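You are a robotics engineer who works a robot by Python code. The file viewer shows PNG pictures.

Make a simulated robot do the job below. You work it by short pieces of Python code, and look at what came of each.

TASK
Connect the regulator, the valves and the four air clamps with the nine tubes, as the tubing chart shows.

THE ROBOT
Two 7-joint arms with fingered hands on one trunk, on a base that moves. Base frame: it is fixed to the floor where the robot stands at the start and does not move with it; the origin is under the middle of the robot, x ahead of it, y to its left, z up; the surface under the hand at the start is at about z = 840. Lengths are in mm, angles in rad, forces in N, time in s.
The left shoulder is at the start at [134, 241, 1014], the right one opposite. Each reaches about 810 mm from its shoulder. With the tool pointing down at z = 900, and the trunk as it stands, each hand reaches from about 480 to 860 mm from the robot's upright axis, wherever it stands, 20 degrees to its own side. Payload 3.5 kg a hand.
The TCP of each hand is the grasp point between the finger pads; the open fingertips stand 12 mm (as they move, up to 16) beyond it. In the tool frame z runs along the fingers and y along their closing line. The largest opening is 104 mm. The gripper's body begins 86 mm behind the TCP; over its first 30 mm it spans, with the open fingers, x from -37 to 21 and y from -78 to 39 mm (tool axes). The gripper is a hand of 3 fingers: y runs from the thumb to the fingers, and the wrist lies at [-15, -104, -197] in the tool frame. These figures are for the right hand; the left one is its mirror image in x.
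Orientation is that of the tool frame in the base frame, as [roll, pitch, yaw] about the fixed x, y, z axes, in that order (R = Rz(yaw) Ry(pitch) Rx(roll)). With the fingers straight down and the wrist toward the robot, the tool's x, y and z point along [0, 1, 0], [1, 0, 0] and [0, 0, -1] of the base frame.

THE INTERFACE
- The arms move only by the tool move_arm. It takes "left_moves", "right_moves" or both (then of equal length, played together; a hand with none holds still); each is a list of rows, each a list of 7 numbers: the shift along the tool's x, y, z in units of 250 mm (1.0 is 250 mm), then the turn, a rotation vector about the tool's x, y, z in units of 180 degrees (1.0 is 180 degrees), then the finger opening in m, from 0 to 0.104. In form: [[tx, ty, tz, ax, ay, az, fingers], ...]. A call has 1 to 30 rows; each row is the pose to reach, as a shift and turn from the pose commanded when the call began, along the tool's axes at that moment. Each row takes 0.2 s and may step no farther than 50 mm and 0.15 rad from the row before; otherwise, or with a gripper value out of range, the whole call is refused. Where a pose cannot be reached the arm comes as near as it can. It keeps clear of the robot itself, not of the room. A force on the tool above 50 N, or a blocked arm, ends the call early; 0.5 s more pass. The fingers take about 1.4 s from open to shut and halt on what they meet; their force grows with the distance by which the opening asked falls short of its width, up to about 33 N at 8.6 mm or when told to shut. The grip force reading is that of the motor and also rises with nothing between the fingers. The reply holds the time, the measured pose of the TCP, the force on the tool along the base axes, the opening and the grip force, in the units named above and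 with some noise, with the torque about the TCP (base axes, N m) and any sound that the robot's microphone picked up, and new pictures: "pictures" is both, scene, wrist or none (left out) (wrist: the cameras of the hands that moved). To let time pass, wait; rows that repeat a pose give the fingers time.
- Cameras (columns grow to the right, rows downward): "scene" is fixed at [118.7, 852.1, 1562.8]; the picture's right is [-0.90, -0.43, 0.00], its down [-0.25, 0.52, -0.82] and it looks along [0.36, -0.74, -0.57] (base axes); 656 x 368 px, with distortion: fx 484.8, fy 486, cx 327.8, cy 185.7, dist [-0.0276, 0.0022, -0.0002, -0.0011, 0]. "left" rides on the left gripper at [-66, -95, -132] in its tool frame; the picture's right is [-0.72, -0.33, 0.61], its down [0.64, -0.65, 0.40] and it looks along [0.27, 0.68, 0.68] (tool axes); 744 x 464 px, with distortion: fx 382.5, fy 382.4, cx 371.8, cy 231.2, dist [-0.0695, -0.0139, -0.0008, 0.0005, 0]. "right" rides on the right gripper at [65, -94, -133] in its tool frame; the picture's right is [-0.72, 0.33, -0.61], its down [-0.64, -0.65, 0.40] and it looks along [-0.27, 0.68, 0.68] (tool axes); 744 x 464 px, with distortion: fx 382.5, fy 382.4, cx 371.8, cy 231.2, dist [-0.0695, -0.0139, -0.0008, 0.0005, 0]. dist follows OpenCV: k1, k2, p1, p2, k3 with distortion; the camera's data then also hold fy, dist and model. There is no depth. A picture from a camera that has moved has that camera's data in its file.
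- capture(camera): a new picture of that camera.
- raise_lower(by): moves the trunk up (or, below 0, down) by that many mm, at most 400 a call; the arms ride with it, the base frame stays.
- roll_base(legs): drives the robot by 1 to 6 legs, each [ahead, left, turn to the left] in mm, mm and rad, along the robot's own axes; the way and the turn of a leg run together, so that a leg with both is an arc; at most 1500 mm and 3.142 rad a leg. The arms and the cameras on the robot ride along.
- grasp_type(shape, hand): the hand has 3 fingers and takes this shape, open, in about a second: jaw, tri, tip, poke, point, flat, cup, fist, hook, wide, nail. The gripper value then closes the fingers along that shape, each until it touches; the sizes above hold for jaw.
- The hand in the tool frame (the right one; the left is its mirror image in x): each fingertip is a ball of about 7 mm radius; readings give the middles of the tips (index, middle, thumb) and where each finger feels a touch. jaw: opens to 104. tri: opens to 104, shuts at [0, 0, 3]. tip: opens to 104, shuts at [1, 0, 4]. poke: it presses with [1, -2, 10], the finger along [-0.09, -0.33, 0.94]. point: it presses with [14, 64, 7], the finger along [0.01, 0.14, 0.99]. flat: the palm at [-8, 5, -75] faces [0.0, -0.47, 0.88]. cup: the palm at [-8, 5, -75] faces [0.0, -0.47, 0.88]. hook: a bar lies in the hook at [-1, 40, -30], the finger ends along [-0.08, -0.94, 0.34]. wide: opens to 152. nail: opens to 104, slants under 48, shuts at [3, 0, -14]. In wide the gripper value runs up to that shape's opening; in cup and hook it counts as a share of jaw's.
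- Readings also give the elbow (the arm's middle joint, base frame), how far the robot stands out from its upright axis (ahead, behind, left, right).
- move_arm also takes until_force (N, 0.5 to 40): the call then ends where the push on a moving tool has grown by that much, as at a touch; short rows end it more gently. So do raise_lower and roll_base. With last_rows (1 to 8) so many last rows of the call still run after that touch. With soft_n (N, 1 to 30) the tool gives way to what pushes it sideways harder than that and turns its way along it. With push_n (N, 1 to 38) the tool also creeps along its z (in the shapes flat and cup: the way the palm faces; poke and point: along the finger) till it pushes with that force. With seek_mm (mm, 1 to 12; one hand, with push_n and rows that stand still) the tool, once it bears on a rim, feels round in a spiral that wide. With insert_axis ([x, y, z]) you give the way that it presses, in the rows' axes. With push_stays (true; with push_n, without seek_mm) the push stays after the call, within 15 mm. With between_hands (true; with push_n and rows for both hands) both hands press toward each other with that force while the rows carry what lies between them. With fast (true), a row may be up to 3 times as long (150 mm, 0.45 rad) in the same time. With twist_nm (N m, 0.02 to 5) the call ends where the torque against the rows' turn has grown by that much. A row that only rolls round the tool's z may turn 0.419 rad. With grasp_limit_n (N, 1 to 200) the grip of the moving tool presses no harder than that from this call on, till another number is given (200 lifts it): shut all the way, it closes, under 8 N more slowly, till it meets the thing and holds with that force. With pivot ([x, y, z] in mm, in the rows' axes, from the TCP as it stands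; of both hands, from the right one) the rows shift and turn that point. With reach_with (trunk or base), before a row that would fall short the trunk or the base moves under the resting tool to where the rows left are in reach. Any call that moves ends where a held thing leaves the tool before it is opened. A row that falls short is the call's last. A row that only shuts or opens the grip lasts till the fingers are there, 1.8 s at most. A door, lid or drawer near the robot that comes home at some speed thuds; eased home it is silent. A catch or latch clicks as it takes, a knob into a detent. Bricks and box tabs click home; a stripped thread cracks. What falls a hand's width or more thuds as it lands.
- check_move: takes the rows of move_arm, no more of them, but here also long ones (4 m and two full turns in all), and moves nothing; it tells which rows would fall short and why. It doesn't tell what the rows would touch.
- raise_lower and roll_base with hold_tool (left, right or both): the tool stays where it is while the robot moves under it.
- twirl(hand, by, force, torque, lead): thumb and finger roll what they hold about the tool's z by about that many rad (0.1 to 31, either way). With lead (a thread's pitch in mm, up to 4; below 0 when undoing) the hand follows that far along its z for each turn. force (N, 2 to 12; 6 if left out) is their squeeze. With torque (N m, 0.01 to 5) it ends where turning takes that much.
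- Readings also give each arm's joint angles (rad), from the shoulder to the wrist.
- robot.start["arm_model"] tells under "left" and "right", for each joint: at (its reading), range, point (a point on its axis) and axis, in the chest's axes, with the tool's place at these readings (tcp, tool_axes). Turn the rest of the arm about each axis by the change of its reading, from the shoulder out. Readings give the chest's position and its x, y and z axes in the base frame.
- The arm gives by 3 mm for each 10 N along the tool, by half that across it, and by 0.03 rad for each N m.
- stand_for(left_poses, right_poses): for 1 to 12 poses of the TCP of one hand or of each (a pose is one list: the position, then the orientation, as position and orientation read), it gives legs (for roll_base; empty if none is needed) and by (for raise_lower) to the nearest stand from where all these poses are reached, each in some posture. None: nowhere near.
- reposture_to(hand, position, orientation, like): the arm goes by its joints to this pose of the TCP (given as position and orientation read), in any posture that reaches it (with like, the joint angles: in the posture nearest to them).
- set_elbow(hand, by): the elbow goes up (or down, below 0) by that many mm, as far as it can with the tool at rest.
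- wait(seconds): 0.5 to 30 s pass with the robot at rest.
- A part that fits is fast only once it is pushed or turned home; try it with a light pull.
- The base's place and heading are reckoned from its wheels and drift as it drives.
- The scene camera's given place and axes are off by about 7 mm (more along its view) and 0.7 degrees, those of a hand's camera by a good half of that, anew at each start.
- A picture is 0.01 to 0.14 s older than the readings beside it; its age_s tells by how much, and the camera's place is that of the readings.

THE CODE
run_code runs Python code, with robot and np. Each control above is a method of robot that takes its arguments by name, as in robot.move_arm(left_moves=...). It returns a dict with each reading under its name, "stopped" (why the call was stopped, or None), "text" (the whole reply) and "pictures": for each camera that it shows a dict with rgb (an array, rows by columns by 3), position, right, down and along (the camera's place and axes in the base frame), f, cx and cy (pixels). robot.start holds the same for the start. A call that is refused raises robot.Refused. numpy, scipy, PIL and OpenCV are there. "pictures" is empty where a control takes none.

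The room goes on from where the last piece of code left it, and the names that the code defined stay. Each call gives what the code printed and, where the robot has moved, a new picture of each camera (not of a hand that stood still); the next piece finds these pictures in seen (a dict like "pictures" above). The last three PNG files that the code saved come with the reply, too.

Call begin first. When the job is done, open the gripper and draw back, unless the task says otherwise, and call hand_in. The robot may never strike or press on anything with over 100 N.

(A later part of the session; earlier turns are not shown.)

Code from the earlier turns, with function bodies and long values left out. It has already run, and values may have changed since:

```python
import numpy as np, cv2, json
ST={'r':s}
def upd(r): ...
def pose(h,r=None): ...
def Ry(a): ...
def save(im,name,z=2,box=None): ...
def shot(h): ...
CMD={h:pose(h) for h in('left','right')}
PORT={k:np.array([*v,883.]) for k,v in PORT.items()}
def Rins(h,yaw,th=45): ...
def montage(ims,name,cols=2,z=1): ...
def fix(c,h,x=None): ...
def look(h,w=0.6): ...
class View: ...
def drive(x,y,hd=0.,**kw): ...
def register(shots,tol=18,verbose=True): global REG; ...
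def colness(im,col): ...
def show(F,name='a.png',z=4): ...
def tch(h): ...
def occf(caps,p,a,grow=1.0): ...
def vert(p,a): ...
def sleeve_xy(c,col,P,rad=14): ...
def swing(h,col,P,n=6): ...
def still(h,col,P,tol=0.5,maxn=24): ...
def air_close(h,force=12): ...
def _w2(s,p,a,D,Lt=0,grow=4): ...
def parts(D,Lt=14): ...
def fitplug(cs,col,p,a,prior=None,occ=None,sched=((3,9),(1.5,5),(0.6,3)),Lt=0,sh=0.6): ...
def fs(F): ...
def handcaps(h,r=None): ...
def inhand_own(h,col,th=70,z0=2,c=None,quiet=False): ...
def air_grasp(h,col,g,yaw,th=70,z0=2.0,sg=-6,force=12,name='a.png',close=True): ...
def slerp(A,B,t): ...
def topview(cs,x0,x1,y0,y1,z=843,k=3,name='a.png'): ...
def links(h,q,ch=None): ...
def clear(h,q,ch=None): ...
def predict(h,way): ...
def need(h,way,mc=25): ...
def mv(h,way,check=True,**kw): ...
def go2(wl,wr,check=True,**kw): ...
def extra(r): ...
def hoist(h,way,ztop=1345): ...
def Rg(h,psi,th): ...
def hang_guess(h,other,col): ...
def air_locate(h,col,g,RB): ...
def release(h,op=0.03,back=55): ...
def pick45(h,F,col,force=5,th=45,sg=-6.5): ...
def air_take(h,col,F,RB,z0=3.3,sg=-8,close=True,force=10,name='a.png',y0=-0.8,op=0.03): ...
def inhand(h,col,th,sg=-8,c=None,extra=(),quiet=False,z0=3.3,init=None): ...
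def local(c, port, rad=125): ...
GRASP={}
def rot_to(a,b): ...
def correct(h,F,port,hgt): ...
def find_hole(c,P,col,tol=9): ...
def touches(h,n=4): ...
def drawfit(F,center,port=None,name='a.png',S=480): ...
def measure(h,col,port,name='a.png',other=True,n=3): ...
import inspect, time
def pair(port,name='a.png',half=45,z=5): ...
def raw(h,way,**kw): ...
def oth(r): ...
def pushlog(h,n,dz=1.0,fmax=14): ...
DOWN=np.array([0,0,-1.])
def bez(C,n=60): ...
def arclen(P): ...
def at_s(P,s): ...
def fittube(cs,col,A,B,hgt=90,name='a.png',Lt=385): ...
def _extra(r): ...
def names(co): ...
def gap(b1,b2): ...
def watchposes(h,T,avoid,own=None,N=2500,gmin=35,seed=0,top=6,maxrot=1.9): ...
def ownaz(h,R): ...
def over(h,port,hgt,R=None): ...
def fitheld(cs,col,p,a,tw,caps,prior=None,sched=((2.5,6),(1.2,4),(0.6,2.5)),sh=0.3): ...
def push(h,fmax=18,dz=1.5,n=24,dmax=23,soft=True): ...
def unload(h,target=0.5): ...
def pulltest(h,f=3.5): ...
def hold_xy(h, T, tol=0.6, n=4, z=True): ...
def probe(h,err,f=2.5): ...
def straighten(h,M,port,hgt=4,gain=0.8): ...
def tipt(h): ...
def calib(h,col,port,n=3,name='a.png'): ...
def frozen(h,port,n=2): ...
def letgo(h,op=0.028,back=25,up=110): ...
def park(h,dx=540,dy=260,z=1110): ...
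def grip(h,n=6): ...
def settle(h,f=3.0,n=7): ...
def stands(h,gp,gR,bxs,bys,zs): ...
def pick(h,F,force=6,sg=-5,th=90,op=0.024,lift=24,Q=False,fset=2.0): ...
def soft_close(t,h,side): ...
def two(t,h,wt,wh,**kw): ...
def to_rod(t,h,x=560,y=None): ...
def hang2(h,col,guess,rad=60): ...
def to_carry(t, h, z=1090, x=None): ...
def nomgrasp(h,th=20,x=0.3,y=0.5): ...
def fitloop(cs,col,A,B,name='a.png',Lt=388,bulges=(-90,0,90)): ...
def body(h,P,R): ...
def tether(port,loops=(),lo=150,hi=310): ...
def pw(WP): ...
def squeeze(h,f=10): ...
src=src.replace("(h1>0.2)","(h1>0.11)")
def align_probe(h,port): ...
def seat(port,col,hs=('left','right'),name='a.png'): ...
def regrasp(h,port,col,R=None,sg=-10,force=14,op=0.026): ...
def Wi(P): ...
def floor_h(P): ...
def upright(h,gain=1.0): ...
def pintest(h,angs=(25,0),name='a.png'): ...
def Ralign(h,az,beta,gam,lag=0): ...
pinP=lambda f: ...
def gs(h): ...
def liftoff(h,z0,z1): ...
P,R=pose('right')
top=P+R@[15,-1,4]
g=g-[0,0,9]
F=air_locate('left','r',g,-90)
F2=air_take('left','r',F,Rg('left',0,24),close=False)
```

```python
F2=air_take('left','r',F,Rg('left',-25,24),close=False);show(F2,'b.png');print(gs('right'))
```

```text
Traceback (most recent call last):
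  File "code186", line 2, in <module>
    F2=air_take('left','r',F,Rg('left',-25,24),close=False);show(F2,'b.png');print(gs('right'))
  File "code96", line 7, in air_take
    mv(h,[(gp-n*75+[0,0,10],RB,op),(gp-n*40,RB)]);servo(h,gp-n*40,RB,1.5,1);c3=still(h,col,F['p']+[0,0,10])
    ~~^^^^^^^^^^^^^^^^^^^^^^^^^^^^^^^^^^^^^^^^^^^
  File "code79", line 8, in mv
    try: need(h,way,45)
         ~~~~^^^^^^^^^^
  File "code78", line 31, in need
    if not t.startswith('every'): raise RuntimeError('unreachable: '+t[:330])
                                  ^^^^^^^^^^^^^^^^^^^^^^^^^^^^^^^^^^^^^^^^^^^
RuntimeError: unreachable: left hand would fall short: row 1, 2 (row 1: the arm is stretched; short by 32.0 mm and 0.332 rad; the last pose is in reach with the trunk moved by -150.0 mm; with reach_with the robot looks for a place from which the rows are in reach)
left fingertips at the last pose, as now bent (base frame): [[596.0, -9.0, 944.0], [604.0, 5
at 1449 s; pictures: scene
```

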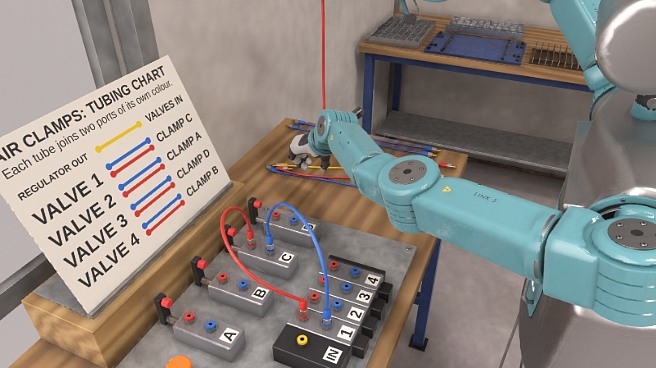

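```python
p,R=CMD['left'];mv('left',(p+[-10,80,50],R),step=20)
p,R=CMD['right'];mv('right',(p+[-35,50,0],R),step=np.hypot(35,50)/25+1e-6);upd(robot.wait(seconds=2))
g=F['p']+[-35,50,0]
F=air_locate('left','r',g,-90)
F2=air_take('left','r',F,Rg('left',0,24),close=False);show(F2,'b.png');print(gs('right'))
```

```text
hang [1.2, 1.2] p[522.5  27.1 937.7] a[ -0.2  -0.3 -57.3] cost 36.0 off[1.1, 1.2] dr[-0.2  0.3] b[0.54, 0.69]
3 views p[522.3  26.5 938.1] a[  0.1  -0.5 -57.3] cost 35.1 off[1.9, 0.6, 1.2] dr[-0.2  0.3 -0.3] b[0.55, 0.69, 0.17]
near p[521.4  25.3 937.6] a[  0.2  -0.  -57.3] cost 0.7 off[0.0] dr[-0.3] b[0.0]
nudge [-1.6 -2.6  0.2]
z [2.9, 4.6, 3.6] w8.3
at 1473 s; pictures: scene, right, left, b.png
```

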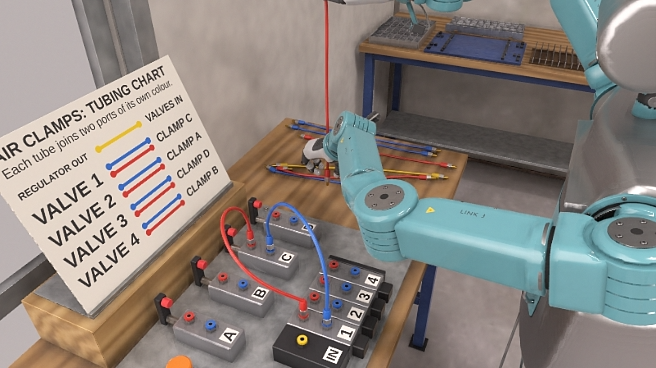

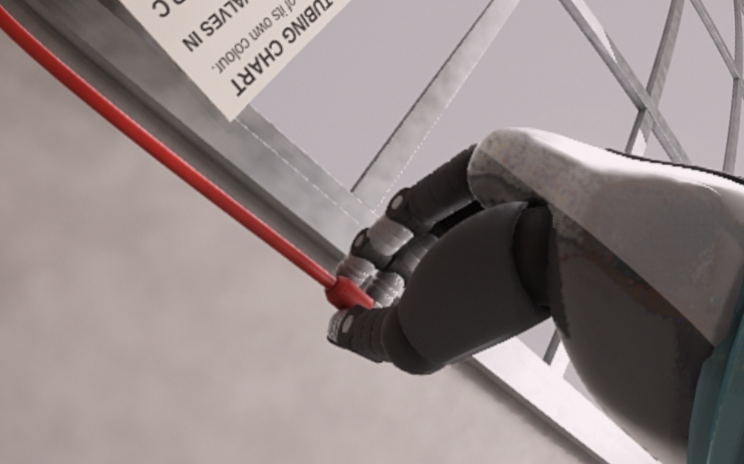

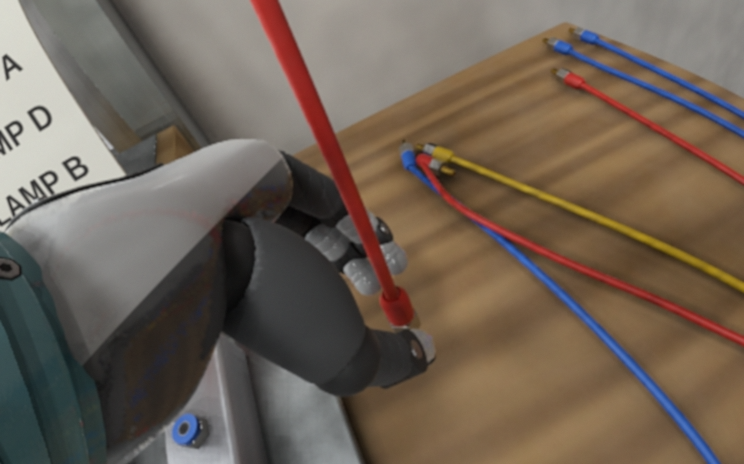

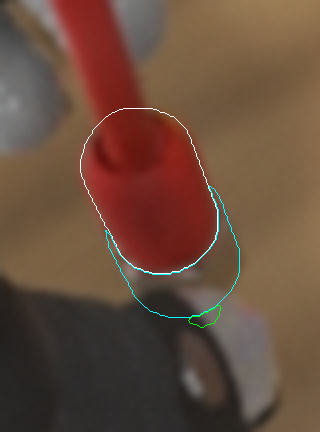

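```python
soft_close('left','right',-1)
drive(-110,20,hold_tool='both');print(gs('left'),gs('right'),pose('left')[0],pose('right')[0])
def swap(t,h,xh=560,yh=0):
    # t: swivel end in three fingers (low, goes up); h: stiff end across the tips (high, goes down)
    m=1 if t=='left' else -1
    S=[((-25,60,990),(20,0),(-20,-130,1325),70,62),((-15,110,1080),(10,5),(-15,-220,1260),48,45),((-10,140,1190),(-10,15),(-10,-235,1160),20,20),
       ((0,110,1290),(-30,25),(-5,-170,1030),-23,0),((0,30,1345),(-45,30),(0,-60,965),-52,0),((0,10,1350),(-45,30),(0,-12,952),-60,0)]
    for pt,(th,pit),ph,be,ga in S:
        f=lambda p:np.array([xh+p[0],yh+m*p[1],p[2]],float)
        two(t,h,(f(pt),Ry(-pit)@Rg(t,0,th)),(f(ph),Ralign(h,90*m,be,ga)),step=12,astep=0.06);print(gs(t),'|',gs(h))
        if not ST['r'].get(h+'_touch') or not ST['r'].get(t+'_touch'): raise RuntimeError('lost')
swap('left','right')
```

```text
t1474 [[-5.0, 3.7, 2.6], [5.5, 3.7, 6.9], [-0.3, -7.6, 1.9]] g2.1 w7.8 T[0.02, 0.0, 0.02] t1474 [[9.3, 5.1, 3.2], [-8.3, 5.6, 4.4], [0.2, -8.1, 3.2]] g6.3 w8.3 T[-0.02, -0.01, 0.02]
t1476 [[-5.0, 3.9, 3.4], [5.3, 3.8, 5.6], [-0.2, -8.4, 2.8]] g2.0 w8.1 T[-0.02, 0.03, -0.02]
t1476 [[-6.0, 4.9, 3.1], [3.9, 4.4, 8.0], [-2.0, -6.2, 3.0]] g4.9 w6.0 T[0.0, -0.03, -0.02]
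t1478 [[-5.9, 4.8, 4.2], [5.0, 4.2, 7.7], [-1.3, -6.7, 2.5]] g9.7 w5.2 T[-0.01, -0.02, 0.0]
t1478 [[8.8, 4.8, 3.8], [-8.1, 4.7, 4.0], [0.3, -8.7, 4.0]] g6.0 w8.3 T[0.04, 0.0, 0.01]
base [-112.8, 21.4, 0.003] None []
z [3.7, 8.3, 3.2] w5.2 z [4.0, 4.6, 2.8] w8.8 [520.5  29.  949.1] [ 524.9   14.6 1354.1]
z [4.0, 6.7, 2.8] w4.3 | z [3.0, 4.3, 3.7] w8.8
z [3.3, 7.6, 2.9] w3.7 | z [2.1, 3.7, 2.6] w8.8
z [4.1, 7.4, 3.2] w3.7 | z [3.5, 4.0, 3.5] w8.8
z [4.5, 7.6, 3.0] w3.7 | z [2.9, 4.0, 3.4] w8.8
Traceback (most recent call last):
  File "code188", line 13, in <module>
    swap('left','right')
    ~~~~^^^^^^^^^^^^^^^^
  File "code188", line 11, in swap
    two(t,h,(f(pt),Ry(-pit)@Rg(t,0,th)),(f(ph),Ralign(h,90*m,be,ga)),step=12,astep=0.06);print(gs(t),'|',gs(h))
    ~~~^^^^^^^^^^^^^^^^^^^^^^^^^^^^^^^^^^^^^^^^^^^^^^^^^^^^^^^^^^^^^^^^^^^^^^^^^^^^^^^^^
  File "code158", line 2, in two
    def two(t,h,wt,wh,**kw): return go2(*((wt,wh) if t=='left' else (wh,wt)),**kw)
                                    ~~~^^^^^^^^^^^^^^^^^^^^^^^^^^^^^^^^^^^^^^^^^^^
  File "code79", line 22, in go2
    if not t.startswith('every'): raise RuntimeError('unreachable: '+t[:330])
                                  ^^^^^^^^^^^^^^^^^^^^^^^^^^^^^^^^^^^^^^^^^^^
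RuntimeError: unreachable: left hand would fall short: row 1 (row 1: joint 2 at its end (1 is at the shoulder); short by 34.0 mm and 0.105 rad; no clear posture reaches the last pose from here; it does with the base 71.0 mm ahead and -71.0 to the left; it does with the tool turned by [0.192, -0.367, -0.314] rad about the base axes; with reach_with the rob
at 1493 s; pictures: scene, right, left
```

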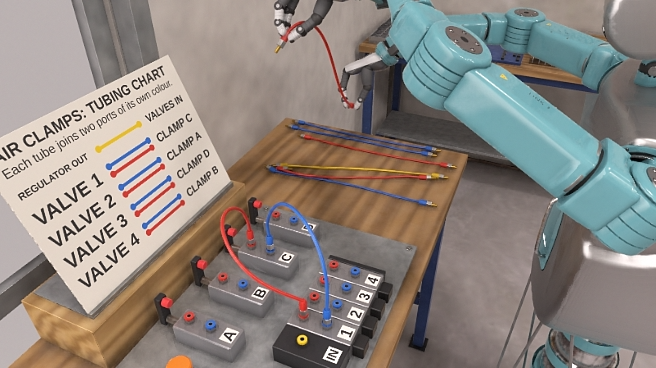

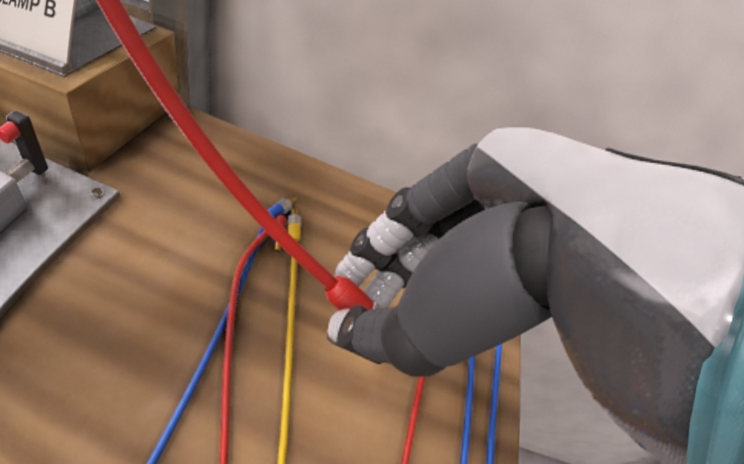

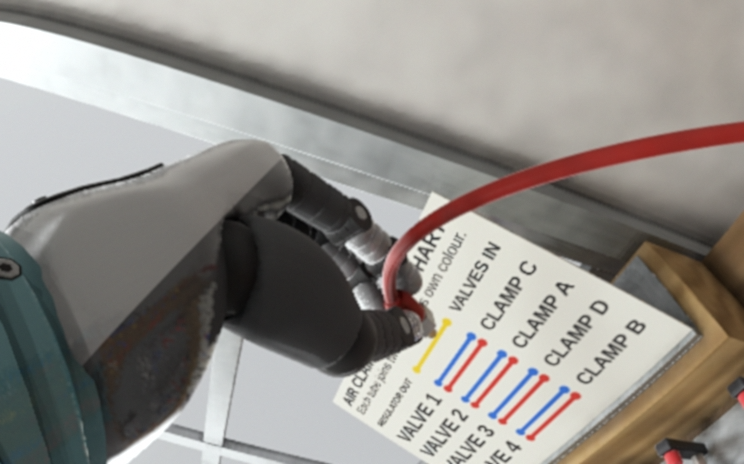

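```python
def Rtop(t): return Ry(-20)@Rg(t,0,-25)
two('left','right',(np.array([580,100,1280.]),Rtop('left')),(np.array([555,-110,990.]),Ralign('right',90,-38,0)),step=12,astep=0.06);print(gs('left'),gs('right'))
two('left','right',(np.array([590,95,1285.]),Rtop('left')),(np.array([556,-18,940.]),Ralign('right',90,-62,0)),step=12,astep=0.06);print(gs('left'),gs('right'))
c1=look('right')
p,R=CMD['right'];mv('right',[(p,R,0.034),(p,R,0.034)],strict=False);mv('right',(p+[0,-50,25],R),step=12)
upd(robot.wait(seconds=1));ims=[c1]+[look('right',0.5) for i in range(3)];montage(ims,'a.png',2)
```

```text
z [3.6, 7.9, 3.1] w3.8 z [3.0, 4.4, 3.0] w8.8
z [3.8, 8.1, 2.8] w3.8 z [3.5, 3.3, 3.3] w8.8
at 1504 s; pictures: scene, right, left, a.png
```

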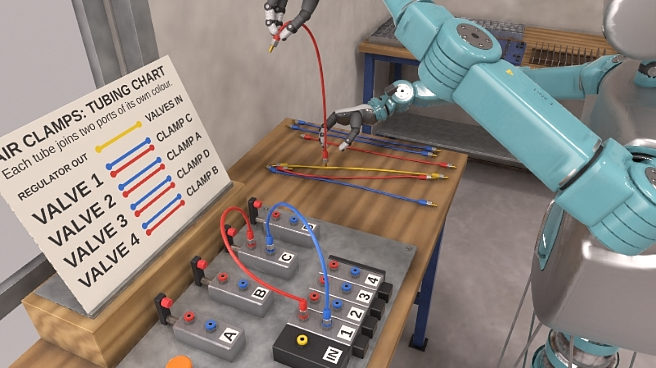

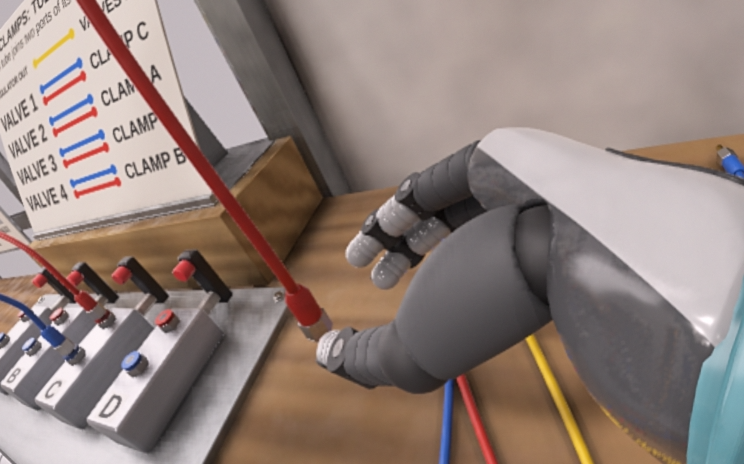

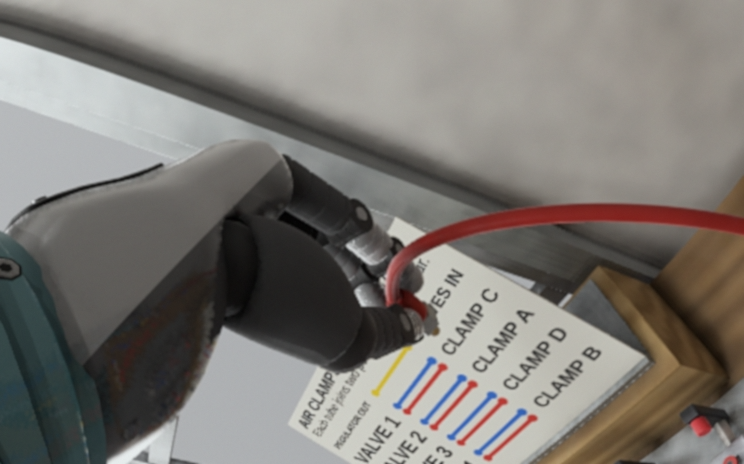

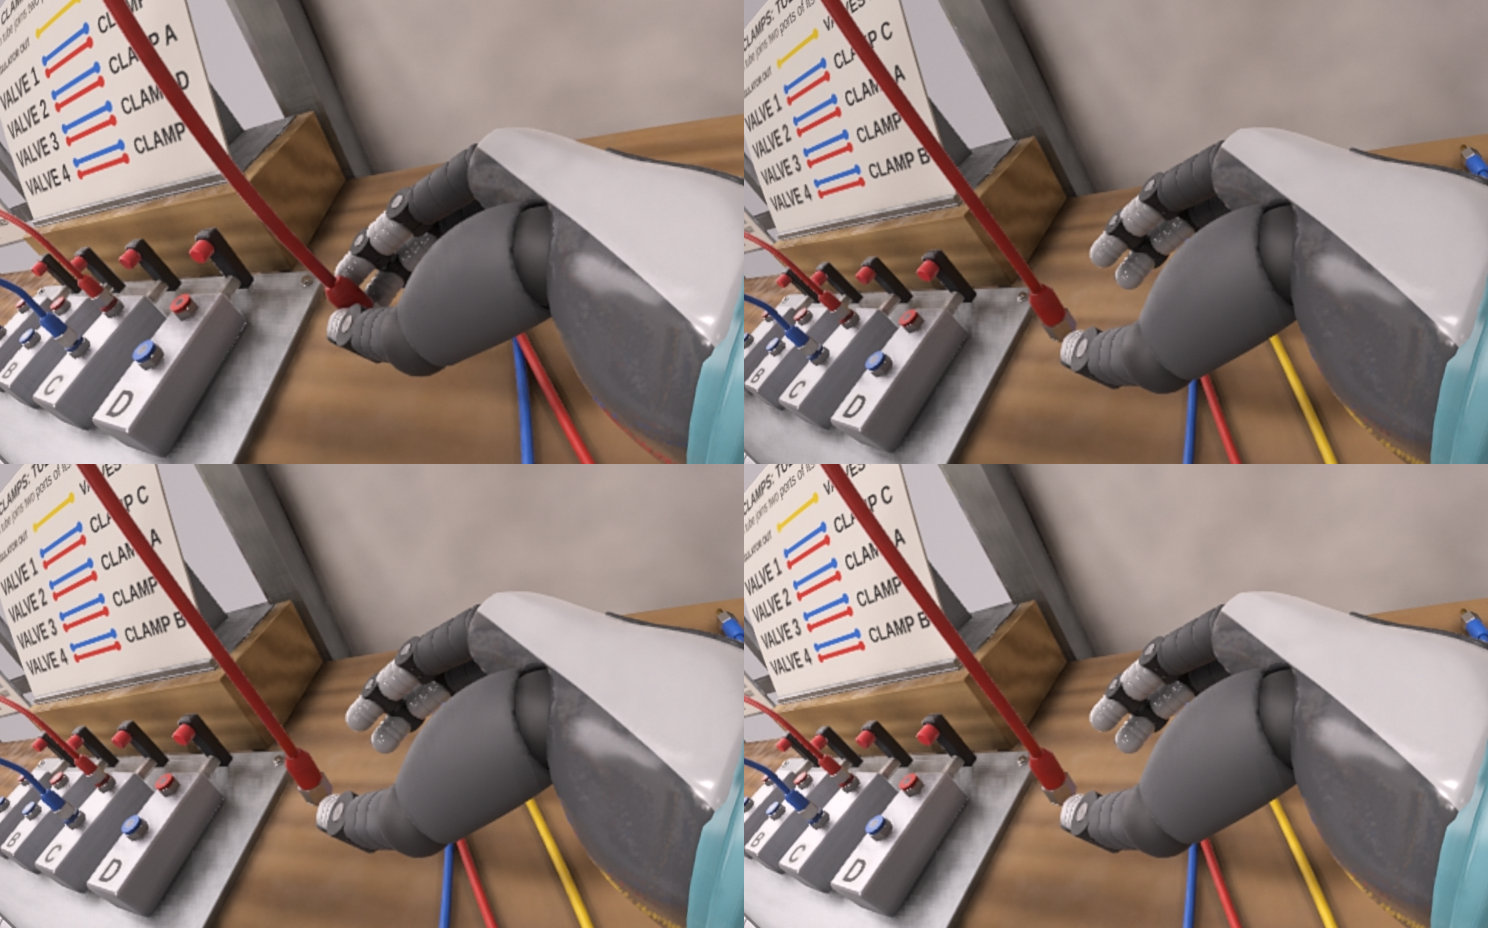

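```python
c,g=hang2('right','r',np.array([554,-12,935.]),35);g=g-[0,0,9];print(g)
F=air_locate('right','r',g,90)
F2=air_take('right','r',F,Rg('right',0,24),close=False);show(F2,'b.png')
if F2['cost']<15: air_close('right',10)
print(tch('left'))
```

```text
[563.7 -19.4 937.4]
waited 8
hang [0.3, 0.3] p[544.9 -24.4 944.3] a[ -1.9  -1.  -57.3] cost 9.7 off[1.1, 1.2] dr[-0.1 -0.5] b[0.37, 0.67]
waited 6
3 views p[544.6 -21.8 941.8] a[ -2.1  -1.2 -57.2] cost 14.0 off[1.3, 2.8, 3.2] dr[ 0.  -0.5 -0.4] b[0.38, 0.67, 0.2]
near p[544.  -18.2 940.9] a[  0.1  -0.2 -57.3] cost 0.6 off[0.0] dr[-0.4] b[0.0]
nudge [ 2.4  2.3 -0.3]
t1530 [[5.1, 3.7, 5.0], [-4.2, 4.0, 8.5], [0.6, -5.5, 5.2]] g3.6 w2.3 T[-0.01, 0.01, -0.02]
t1532 [[5.9, 5.5, 5.7], [-4.6, 3.1, 9.6], [1.1, -4.5, 4.6]] g7.3 w0.3 T[0.0, 0.04, -0.02]
t1532 [[-6.2, 6.1, 4.1], [5.1, 3.6, 5.1], [0.5, -6.0, 3.2]] g9.7 w2.5 T[0.04, -0.03, 0.02]
at 1532 s; pictures: scene, right, b.png
```

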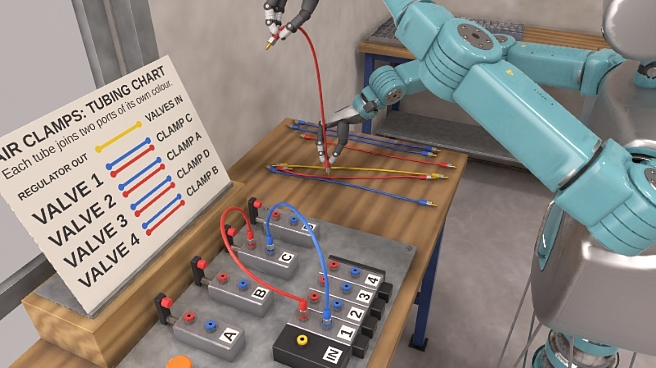

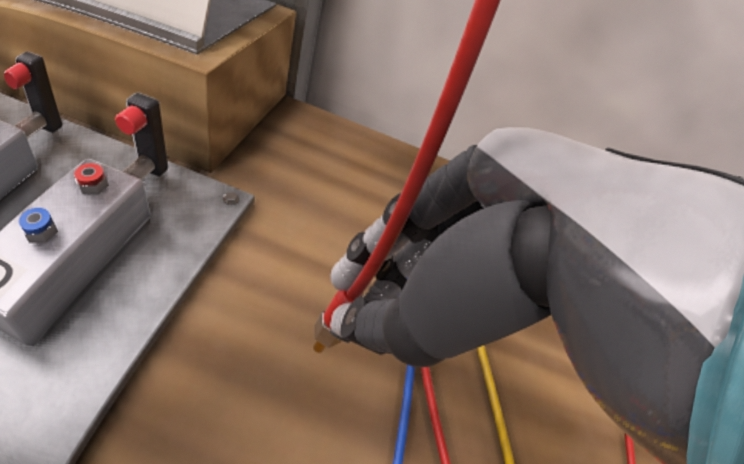

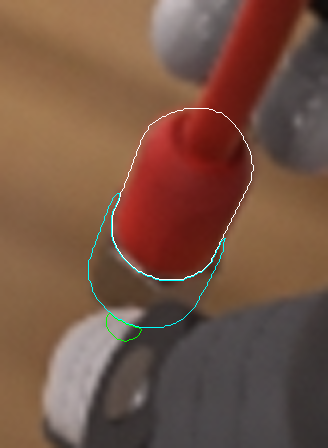

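```python
p,R=CMD['right'];mv('right',[(p,R,0.03),(p,R,0.03)],strict=False);mv('right',(p+[0,-50,20],R),step=12);upd(robot.wait(seconds=5))
g=F2['p'].copy()
F=air_locate('right','r',g,90);show(F,'a.png')
F2=air_take('right','r',F,Rg('right',0,24),close=False);show(F2,'b.png');print(tch('left'))
```

```text
hang [0.5, 0.5] p[541.  -22.  935.3] a[ -2.1   0.5 -57.3] cost 7.3 off[0.7, 0.6] dr[-0.3 -0.4] b[0.39, 0.6]
3 views p[541.7 -20.6 934.3] a[ -2.1   0.3 -57.3] cost 7.9 off[0.4, 1.2, 0.9] dr[-0.3 -0.4 -0.2] b[0.4, 0.61, 0.07]
waited 21
near p[538.9 -14.1 932.7] a[  0.1  -0.  -57.3] cost 0.3 off[0.0] dr[-0.2] b[0.0]
nudge [-2.5  6.7 -0.9]
t1569 [[-7.6, 5.3, 4.6], [3.7, 3.6, 6.1], [-0.7, -6.8, 3.6]] g9.9 w1.4 T[0.02, 0.02, 0.01]
at 1569 s; pictures: scene, right, a.png, b.png
```

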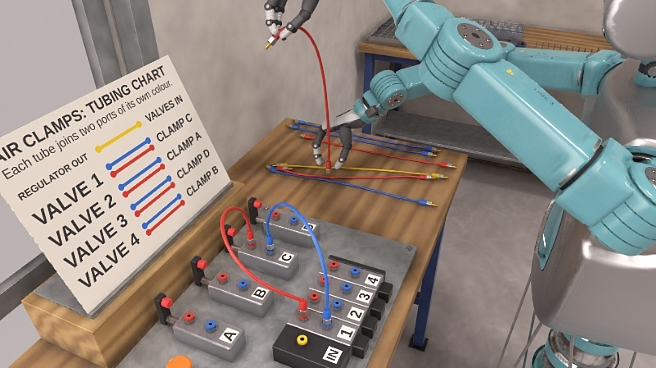

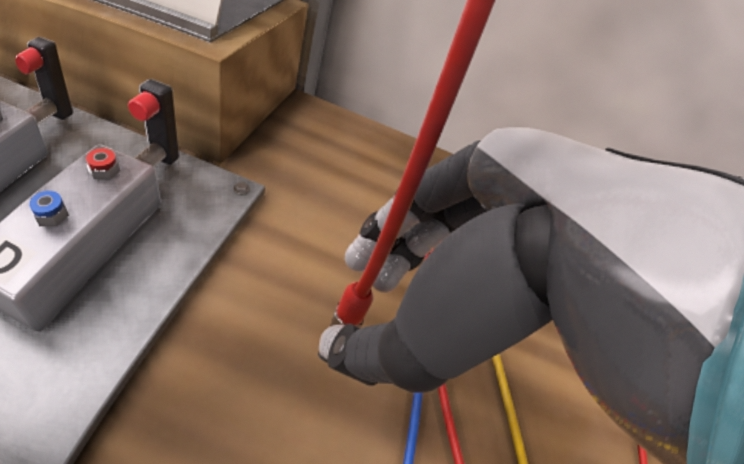

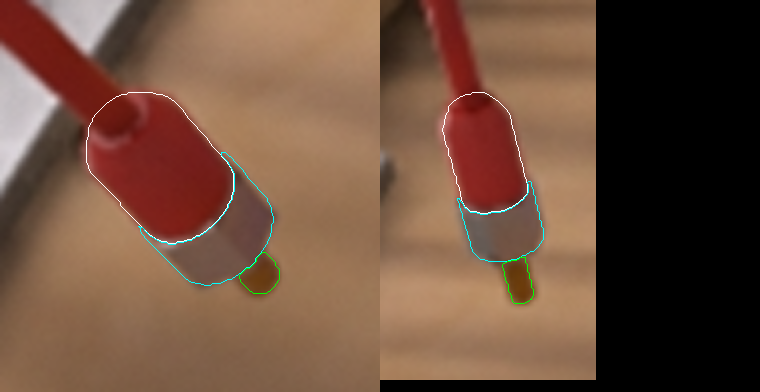

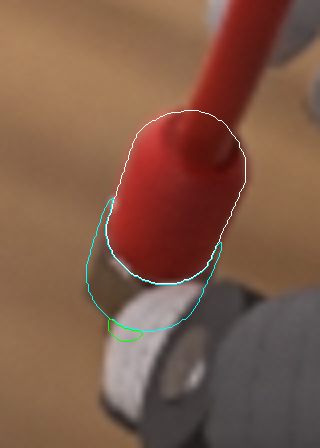

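```python
def final_take(h,col,p0,x0,RB,sg=-7,name='b.png'):
    m=1 if h=='right' else -1;ap=lambda p:p+[0,0,-sg]-RB@np.array([0.3*m,-0.8,3.3])
    for it in range(3):
        fc=fix(look(h,0.5),h)
        F2=fitplug([fc],col,p0,DOWN,lambda p,a:vert(p,a)+[(p[0]-x0)*3],occ=[occf(handcaps(h)[:3],p0,DOWN)],sched=((2,6),(1.5,5),(0.6,3)));p0=F2['p']
        e=ap(p0)-pose(h)[0];print(fs(F2),e)
        if np.linalg.norm(e)<1.2: break
        p,R=CMD[h];raw(h,[(p+e,R)]*2)
    show(F2,name);return F2
F2=final_take('right','r',F2['p'],541.3,Rg('right',0,24))
if F2['cost']<15: air_close('right',10)
print(tch('left'));c=shot('left')
```

```text
p[541.3 -13.6 927.6] a[  0.2  -0.2 -57.3] cost 0.3 off[0.0] dr[-0.1] b[0.0] [ 1.6 -1.  -6.6]
p[541.3 -13.2 927.6] a[ -0.   -0.5 -57.3] cost 0.8 off[0.0] dr[0.] b[0.0] [1.6 1.1 0.1]
p[541.3 -13.4 926.7] a[  0.   -0.1 -57.3] cost 0.6 off[0.0] dr[-0.1] b[0.0] [-0.3  0.4 -1.3]
t1574 [[6.3, 4.5, 2.0], [-5.3, 5.7, 9.1], [0.3, -7.3, 3.4]] g6.0 w6.0 T[-0.01, -0.02, 0.01]
t1576 [[6.2, 5.1, 1.3], [-6.1, 5.7, 9.4], [-0.1, -6.5, 2.6]] g10.5 w5.7 T[-0.01, -0.01, -0.03]
t1576 [[-7.1, 5.7, 3.4], [5.2, 3.1, 5.8], [-0.3, -6.1, 2.1]] g10.4 w1.5 T[0.02, -0.03, 0.0]
at 1576 s; pictures: scene, right, b.png
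```

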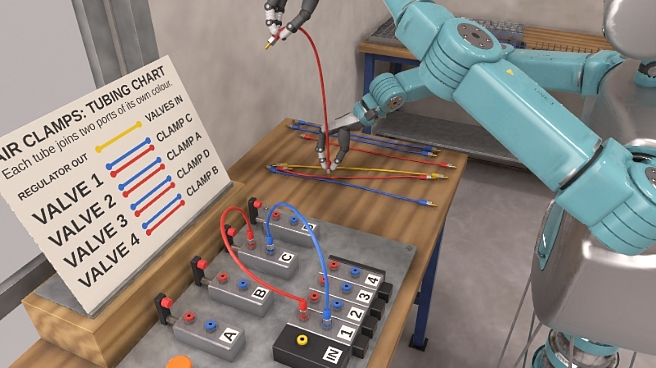

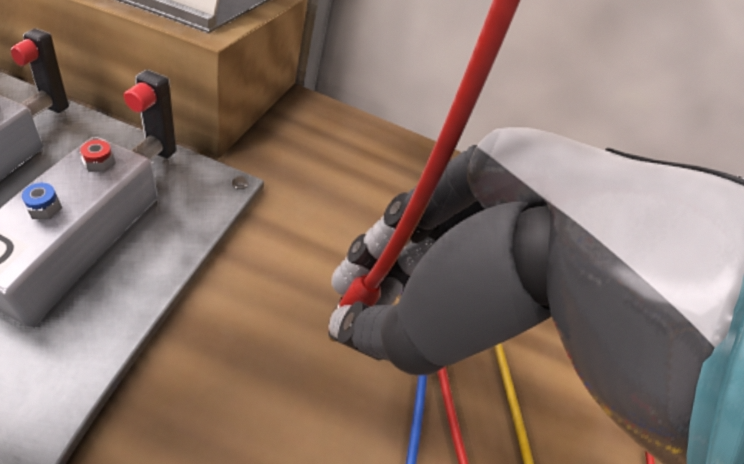

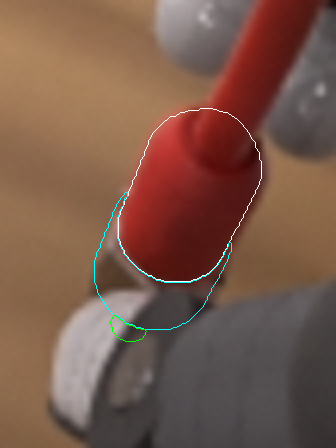

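```python
to_carry('left','right',z=1140)
drive(-110,370);print(tch('left'),tch('right'))
upd(robot.wait(seconds=.6));cR=fix(shot('right'),'right');cL=fix(shot('left'),'left');register([cL,cR],tol=22);print(PORT['Br'],PORT['r4'])
```

```text
t1581 [[-6.9, 4.6, 4.7], [3.5, 2.6, 5.1], [-1.5, -6.0, 3.2]] g9.9 w1.9 T[0.02, 0.04, 0.0] | t1581 [[5.9, 5.2, 0.7], [-5.8, 5.1, 9.1], [-1.4, -6.7, 4.0]] g10.2 w3.9 T[-0.04, 0.04, 0.0]
base [-103.8, 370.1, 0.001] None []
t1584 [[-7.2, 6.1, 3.8], [5.6, 2.0, 6.0], [-1.4, -6.0, 2.7]] g10.2 w2.5 T[0.01, 0.01, 0.04] t1584 [[5.5, 5.5, 1.1], [-7.2, 5.2, 9.2], [-1.3, -6.6, 3.9]] g11.0 w3.9 T[-0.01, 0.0, 0.04]
REG [-13.53, 35.0, 0.29, 2.62] n 11 rms 0.41
[562.7 383.8 904.1] [390.5 256.3 903.9]
at 1584 s; pictures: scene, right, left
```

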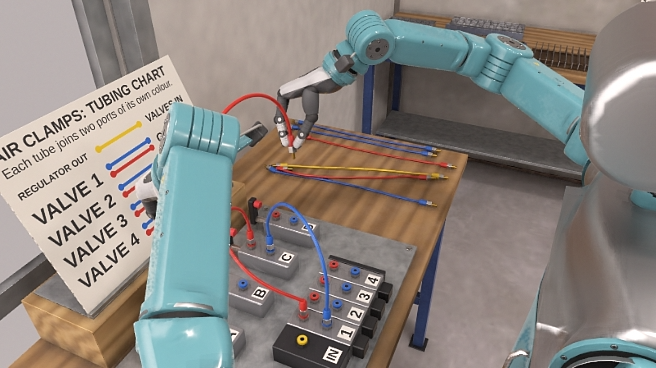

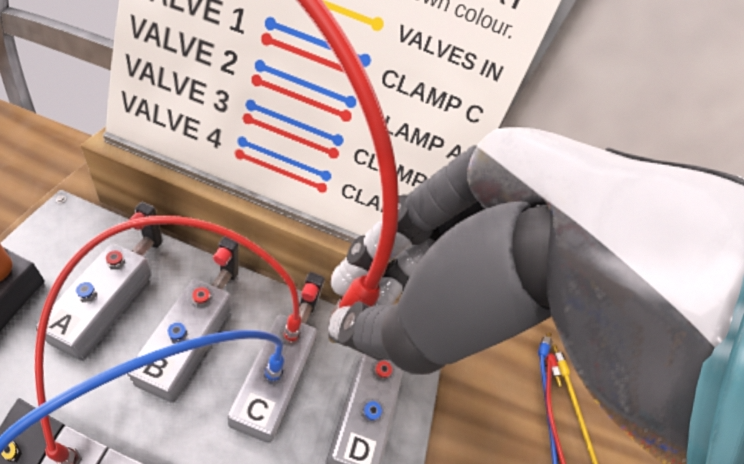

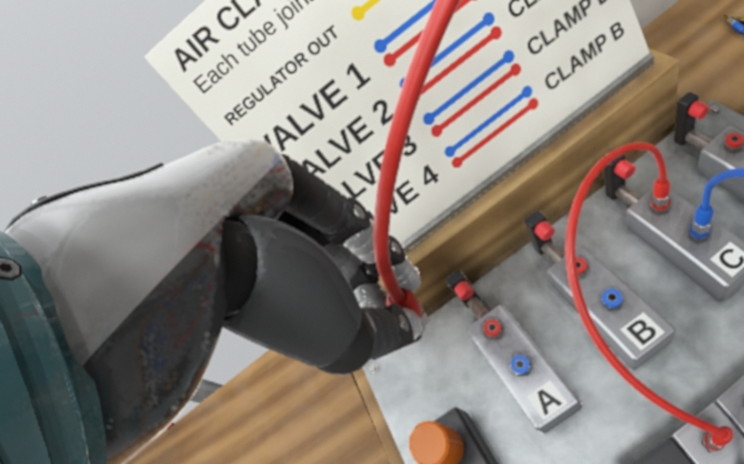

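```python
def arch(p1,p2,L=388):
    A,B=PORT[p1]+[0,0,31],PORT[p2]+[0,0,31];up=np.array([0,0,1.])
    for hh in range(100,300,4):
        P=bez([A,A+up*hh,B+up*hh,B])
        if arclen(P)[-1]>=L: return P
LP=fitloop([cL,cR],'r',PORT['Cr']+[0,0,31],PORT['r1']+[0,0,31]);LB=arch('Cb','b1');print(LB[:,2].max(),LP[::8])
nomgrasp('left',10,0,-0.5);nomgrasp('right',28,0,-0.5)
gp,gR=over('left','Br',22,Rg('left',0,15));gp=gp+[0,26,0]
WP=watchposes('right',PORT['Br']+[0,26,28],body('left',gp,gR),ownaz('left',gR),ok=tether('Br',[LP,LB],hi=270),maxrot=1.2);pw(WP)
```

```text
L 397 cost 15
1070.0400528063935 [[ 570.   279.2  934.9]
 [ 569.7  290.6  986.2]
 [ 565.8  319.3 1021. ]
 [ 554.5  357.  1040.3]
 [ 533.4  394.6 1044.4]
 [ 501.1  422.5 1033. ]
 [ 457.4  430.9 1004.9]
 [ 403.5  409.2  958.1]]
[609.4 225.8 997.4] z [ 0.2  0.2 -1. ] y [0.7 0.7 0.3] [-0.6 -0.3] el 35 az -110 d 300 mm 0.75 gap 138 sc 4.2
[596.6 235.7 998.2] z [ 0.1  0.3 -0.9] y [0.8 0.6 0.3] [-0.6 -0.2] el 36 az -113 d 300 mm 0.84 gap 131 sc 4.3
[579.2 225.5 998.8] z [-0.   0.8 -0.6] y [0.9 0.3 0.4] [-0.5  0.2] el 27 az -108 d 340 mm 0.67 gap 137 sc 4.4
[579.2 199.9 992.1] z [-0.2  0.4 -0.9] y [0.9 0.5 0. ] [-0.6 -0.2] el 37 az -104 d 340 mm 0.37 gap 166 sc 4.4
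[575.3 234.1 988. ] z [ 0.3  0.4 -0.8] y [0.7 0.5 0.5] [-0.6 -0.1] el 26 az -120 d 300 mm 1.04 gap 132 sc 4.4
[ 585.5  216.2 1007.8] z [ 0.   0.8 -0.6] y [ 1.  -0.1 -0. ] [-0.6  0.4] el 38 az -106 d 340 mm 1.01 gap 147 sc 4.5
at 1584 s; pictures: a.png
```

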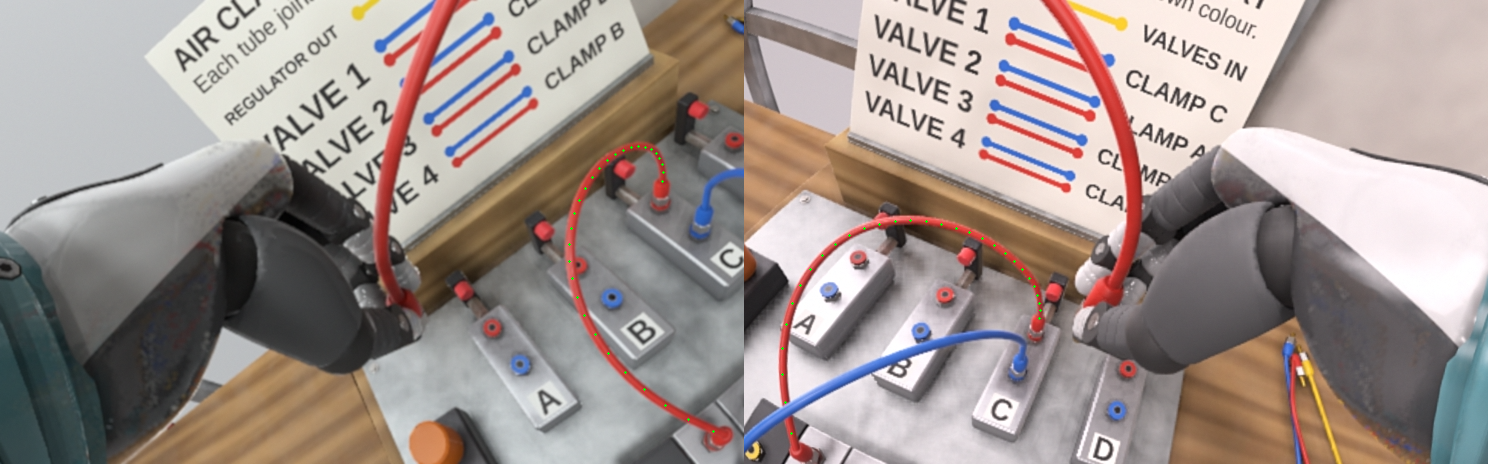

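```python
w=WP[1]
go2((gp+[0,70,120],gR),(np.array([570,240,1100.]),slerp(CMD['right'][1],w['R'],0.7)),step=14,astep=0.07)
go2((gp+[0,65,15],gR),(w['P']+[0,0,45],w['R']),step=12,astep=0.07)
go2((gp,gR),(w['P']+[0,-5,8],w['R']),step=8,astep=0.07);print(tch('left'),tch('right'),ST['r']['left_contact_force'])
calib('left','r','Br')
```

```text
t1591 [[-6.9, 4.6, 3.9], [4.5, 2.8, 4.9], [-1.3, -6.0, 3.2]] g10.1 w3.2 T[0.04, -0.03, 0.0] t1591 [[5.8, 4.5, 1.8], [-6.3, 3.7, 7.9], [-1.4, -7.5, 4.4]] g10.0 w3.9 T[0.01, 0.03, 0.0] [0.7, 0.7, 0.1]
tip-port [ 4.4 30.3 15.2] tilt [7.6 6.8] cost 7 off [0.0, 0.2] b [0.05, 0.52] [3, 4] tool [ 2.5  2.5 16.7] [21.2  7.5 52.7]
tip-port [ 5.1 31.7 14.3] tilt [8.3 8.3] cost 4 off [0.2, 0.1] b [0.04, 0.52] [3, 4] tool [ 3.5  2.8 17.6] [22.7  8.2 52. ]
tip-port [ 4.8 31.1 14.7] tilt [8.3 8.2] cost 3 off [0.1, 0.2] b [0.04, 0.52] [3, 4] tool [ 2.9  2.5 17.2] [22.5  8.2 52. ]
frozen tip [12.8  6.1 39.9] axis [22.5  8.2 52. ] spread [1.6 0.6 0.6 1.4 0.7 0.7]
at 1594 s; pictures: scene, right, left, a.png
```

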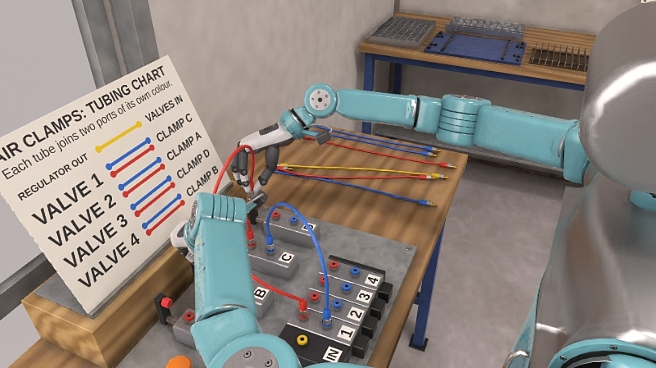

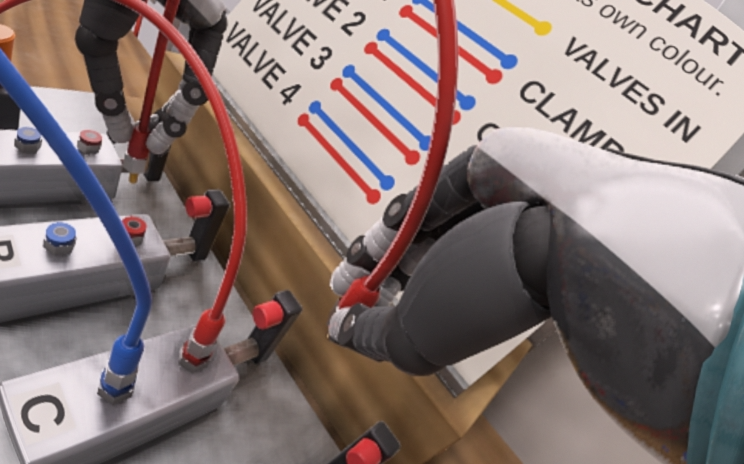

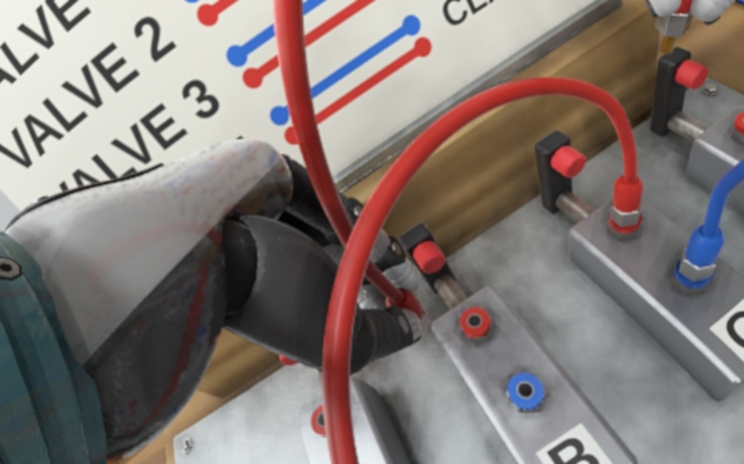

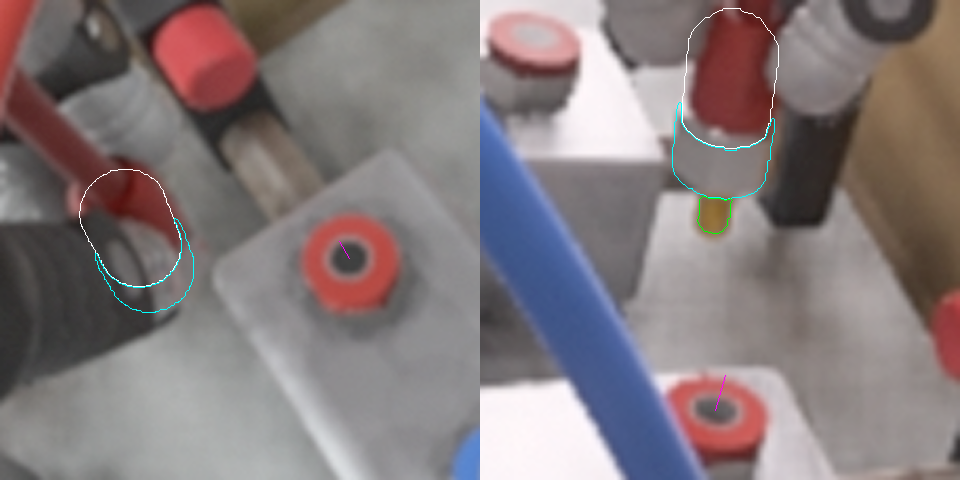

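```python
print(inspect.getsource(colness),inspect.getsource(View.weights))
src4=src.replace("vs.append(v)","v.wn=(1-occf(caps,p,a,1.8)(v))*v.dn(cast(v.o,v.d,p,a,[(-12,8,8+grow,1)])[0]>0)*(1-ndi.binary_dilation(sum(cmask(v.im,k_) for k_ in 'rby' if k_!=col and k_!='y')>0,iterations=2));vs.append(v)")
src4=src4.replace("                if v.B1.sum()>3:","                r.append(g(np.maximum(g(c_,.7)-v.C,0)*v.wn,k).ravel()/v.sc*0.9)\n                if v.B1.sum()>3:")
open('fh4.py','w').write(src4);exec(compile(src4,'fh4.py','exec'))
nomgrasp('left',12,0,0);GRASP['left']=(GRASP['left'][0]+[0,0,3],GRASP['left'][1])
F=calib('left','r','Br',n=4)
```

```text
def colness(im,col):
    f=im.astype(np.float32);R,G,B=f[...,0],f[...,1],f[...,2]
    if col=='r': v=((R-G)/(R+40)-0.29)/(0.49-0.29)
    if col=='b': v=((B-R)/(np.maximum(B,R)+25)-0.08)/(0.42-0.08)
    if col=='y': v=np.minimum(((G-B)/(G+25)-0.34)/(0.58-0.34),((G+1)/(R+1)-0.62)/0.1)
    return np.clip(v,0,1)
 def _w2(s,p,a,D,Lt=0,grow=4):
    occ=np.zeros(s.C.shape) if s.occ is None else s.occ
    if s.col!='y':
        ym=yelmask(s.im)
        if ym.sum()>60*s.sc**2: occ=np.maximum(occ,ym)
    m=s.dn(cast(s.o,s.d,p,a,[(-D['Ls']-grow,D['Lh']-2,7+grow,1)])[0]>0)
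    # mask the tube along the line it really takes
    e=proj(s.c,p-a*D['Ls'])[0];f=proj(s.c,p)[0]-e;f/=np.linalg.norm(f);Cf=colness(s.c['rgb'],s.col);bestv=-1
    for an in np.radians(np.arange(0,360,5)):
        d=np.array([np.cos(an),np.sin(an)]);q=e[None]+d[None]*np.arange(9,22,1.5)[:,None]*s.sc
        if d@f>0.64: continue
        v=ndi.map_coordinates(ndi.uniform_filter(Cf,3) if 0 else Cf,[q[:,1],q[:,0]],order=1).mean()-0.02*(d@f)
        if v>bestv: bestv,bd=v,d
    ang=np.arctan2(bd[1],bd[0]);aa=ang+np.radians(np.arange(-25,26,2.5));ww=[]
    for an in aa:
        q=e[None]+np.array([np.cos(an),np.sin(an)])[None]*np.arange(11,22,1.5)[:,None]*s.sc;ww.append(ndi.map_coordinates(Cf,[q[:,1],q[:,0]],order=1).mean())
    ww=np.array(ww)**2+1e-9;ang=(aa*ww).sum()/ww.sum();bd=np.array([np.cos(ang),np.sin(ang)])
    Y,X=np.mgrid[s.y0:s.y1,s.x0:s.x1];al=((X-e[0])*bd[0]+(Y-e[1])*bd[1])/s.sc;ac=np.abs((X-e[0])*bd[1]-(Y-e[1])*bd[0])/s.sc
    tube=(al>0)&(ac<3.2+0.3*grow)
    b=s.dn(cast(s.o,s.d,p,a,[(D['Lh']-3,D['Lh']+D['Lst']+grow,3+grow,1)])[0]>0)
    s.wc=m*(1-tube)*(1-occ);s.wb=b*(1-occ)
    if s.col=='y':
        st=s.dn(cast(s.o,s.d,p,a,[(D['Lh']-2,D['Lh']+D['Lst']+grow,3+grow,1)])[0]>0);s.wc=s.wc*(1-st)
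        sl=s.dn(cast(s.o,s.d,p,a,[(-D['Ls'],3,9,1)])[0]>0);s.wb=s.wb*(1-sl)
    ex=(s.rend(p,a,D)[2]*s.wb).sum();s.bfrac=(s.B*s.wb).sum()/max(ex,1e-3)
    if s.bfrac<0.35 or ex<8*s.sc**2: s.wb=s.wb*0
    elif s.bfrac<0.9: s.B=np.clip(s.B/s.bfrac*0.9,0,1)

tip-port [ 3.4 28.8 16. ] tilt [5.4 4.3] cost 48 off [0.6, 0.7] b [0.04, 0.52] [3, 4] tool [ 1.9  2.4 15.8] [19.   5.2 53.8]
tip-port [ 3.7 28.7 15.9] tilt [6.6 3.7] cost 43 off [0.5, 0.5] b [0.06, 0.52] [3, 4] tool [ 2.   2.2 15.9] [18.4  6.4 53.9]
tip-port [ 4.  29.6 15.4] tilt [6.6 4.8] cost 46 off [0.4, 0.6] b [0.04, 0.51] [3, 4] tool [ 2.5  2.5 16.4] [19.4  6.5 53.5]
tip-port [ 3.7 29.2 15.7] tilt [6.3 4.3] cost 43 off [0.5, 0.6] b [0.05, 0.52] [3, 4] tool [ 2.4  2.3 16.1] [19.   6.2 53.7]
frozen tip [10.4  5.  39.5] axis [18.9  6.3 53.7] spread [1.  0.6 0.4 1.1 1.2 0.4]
at 1598 s; pictures: scene, a.png
```

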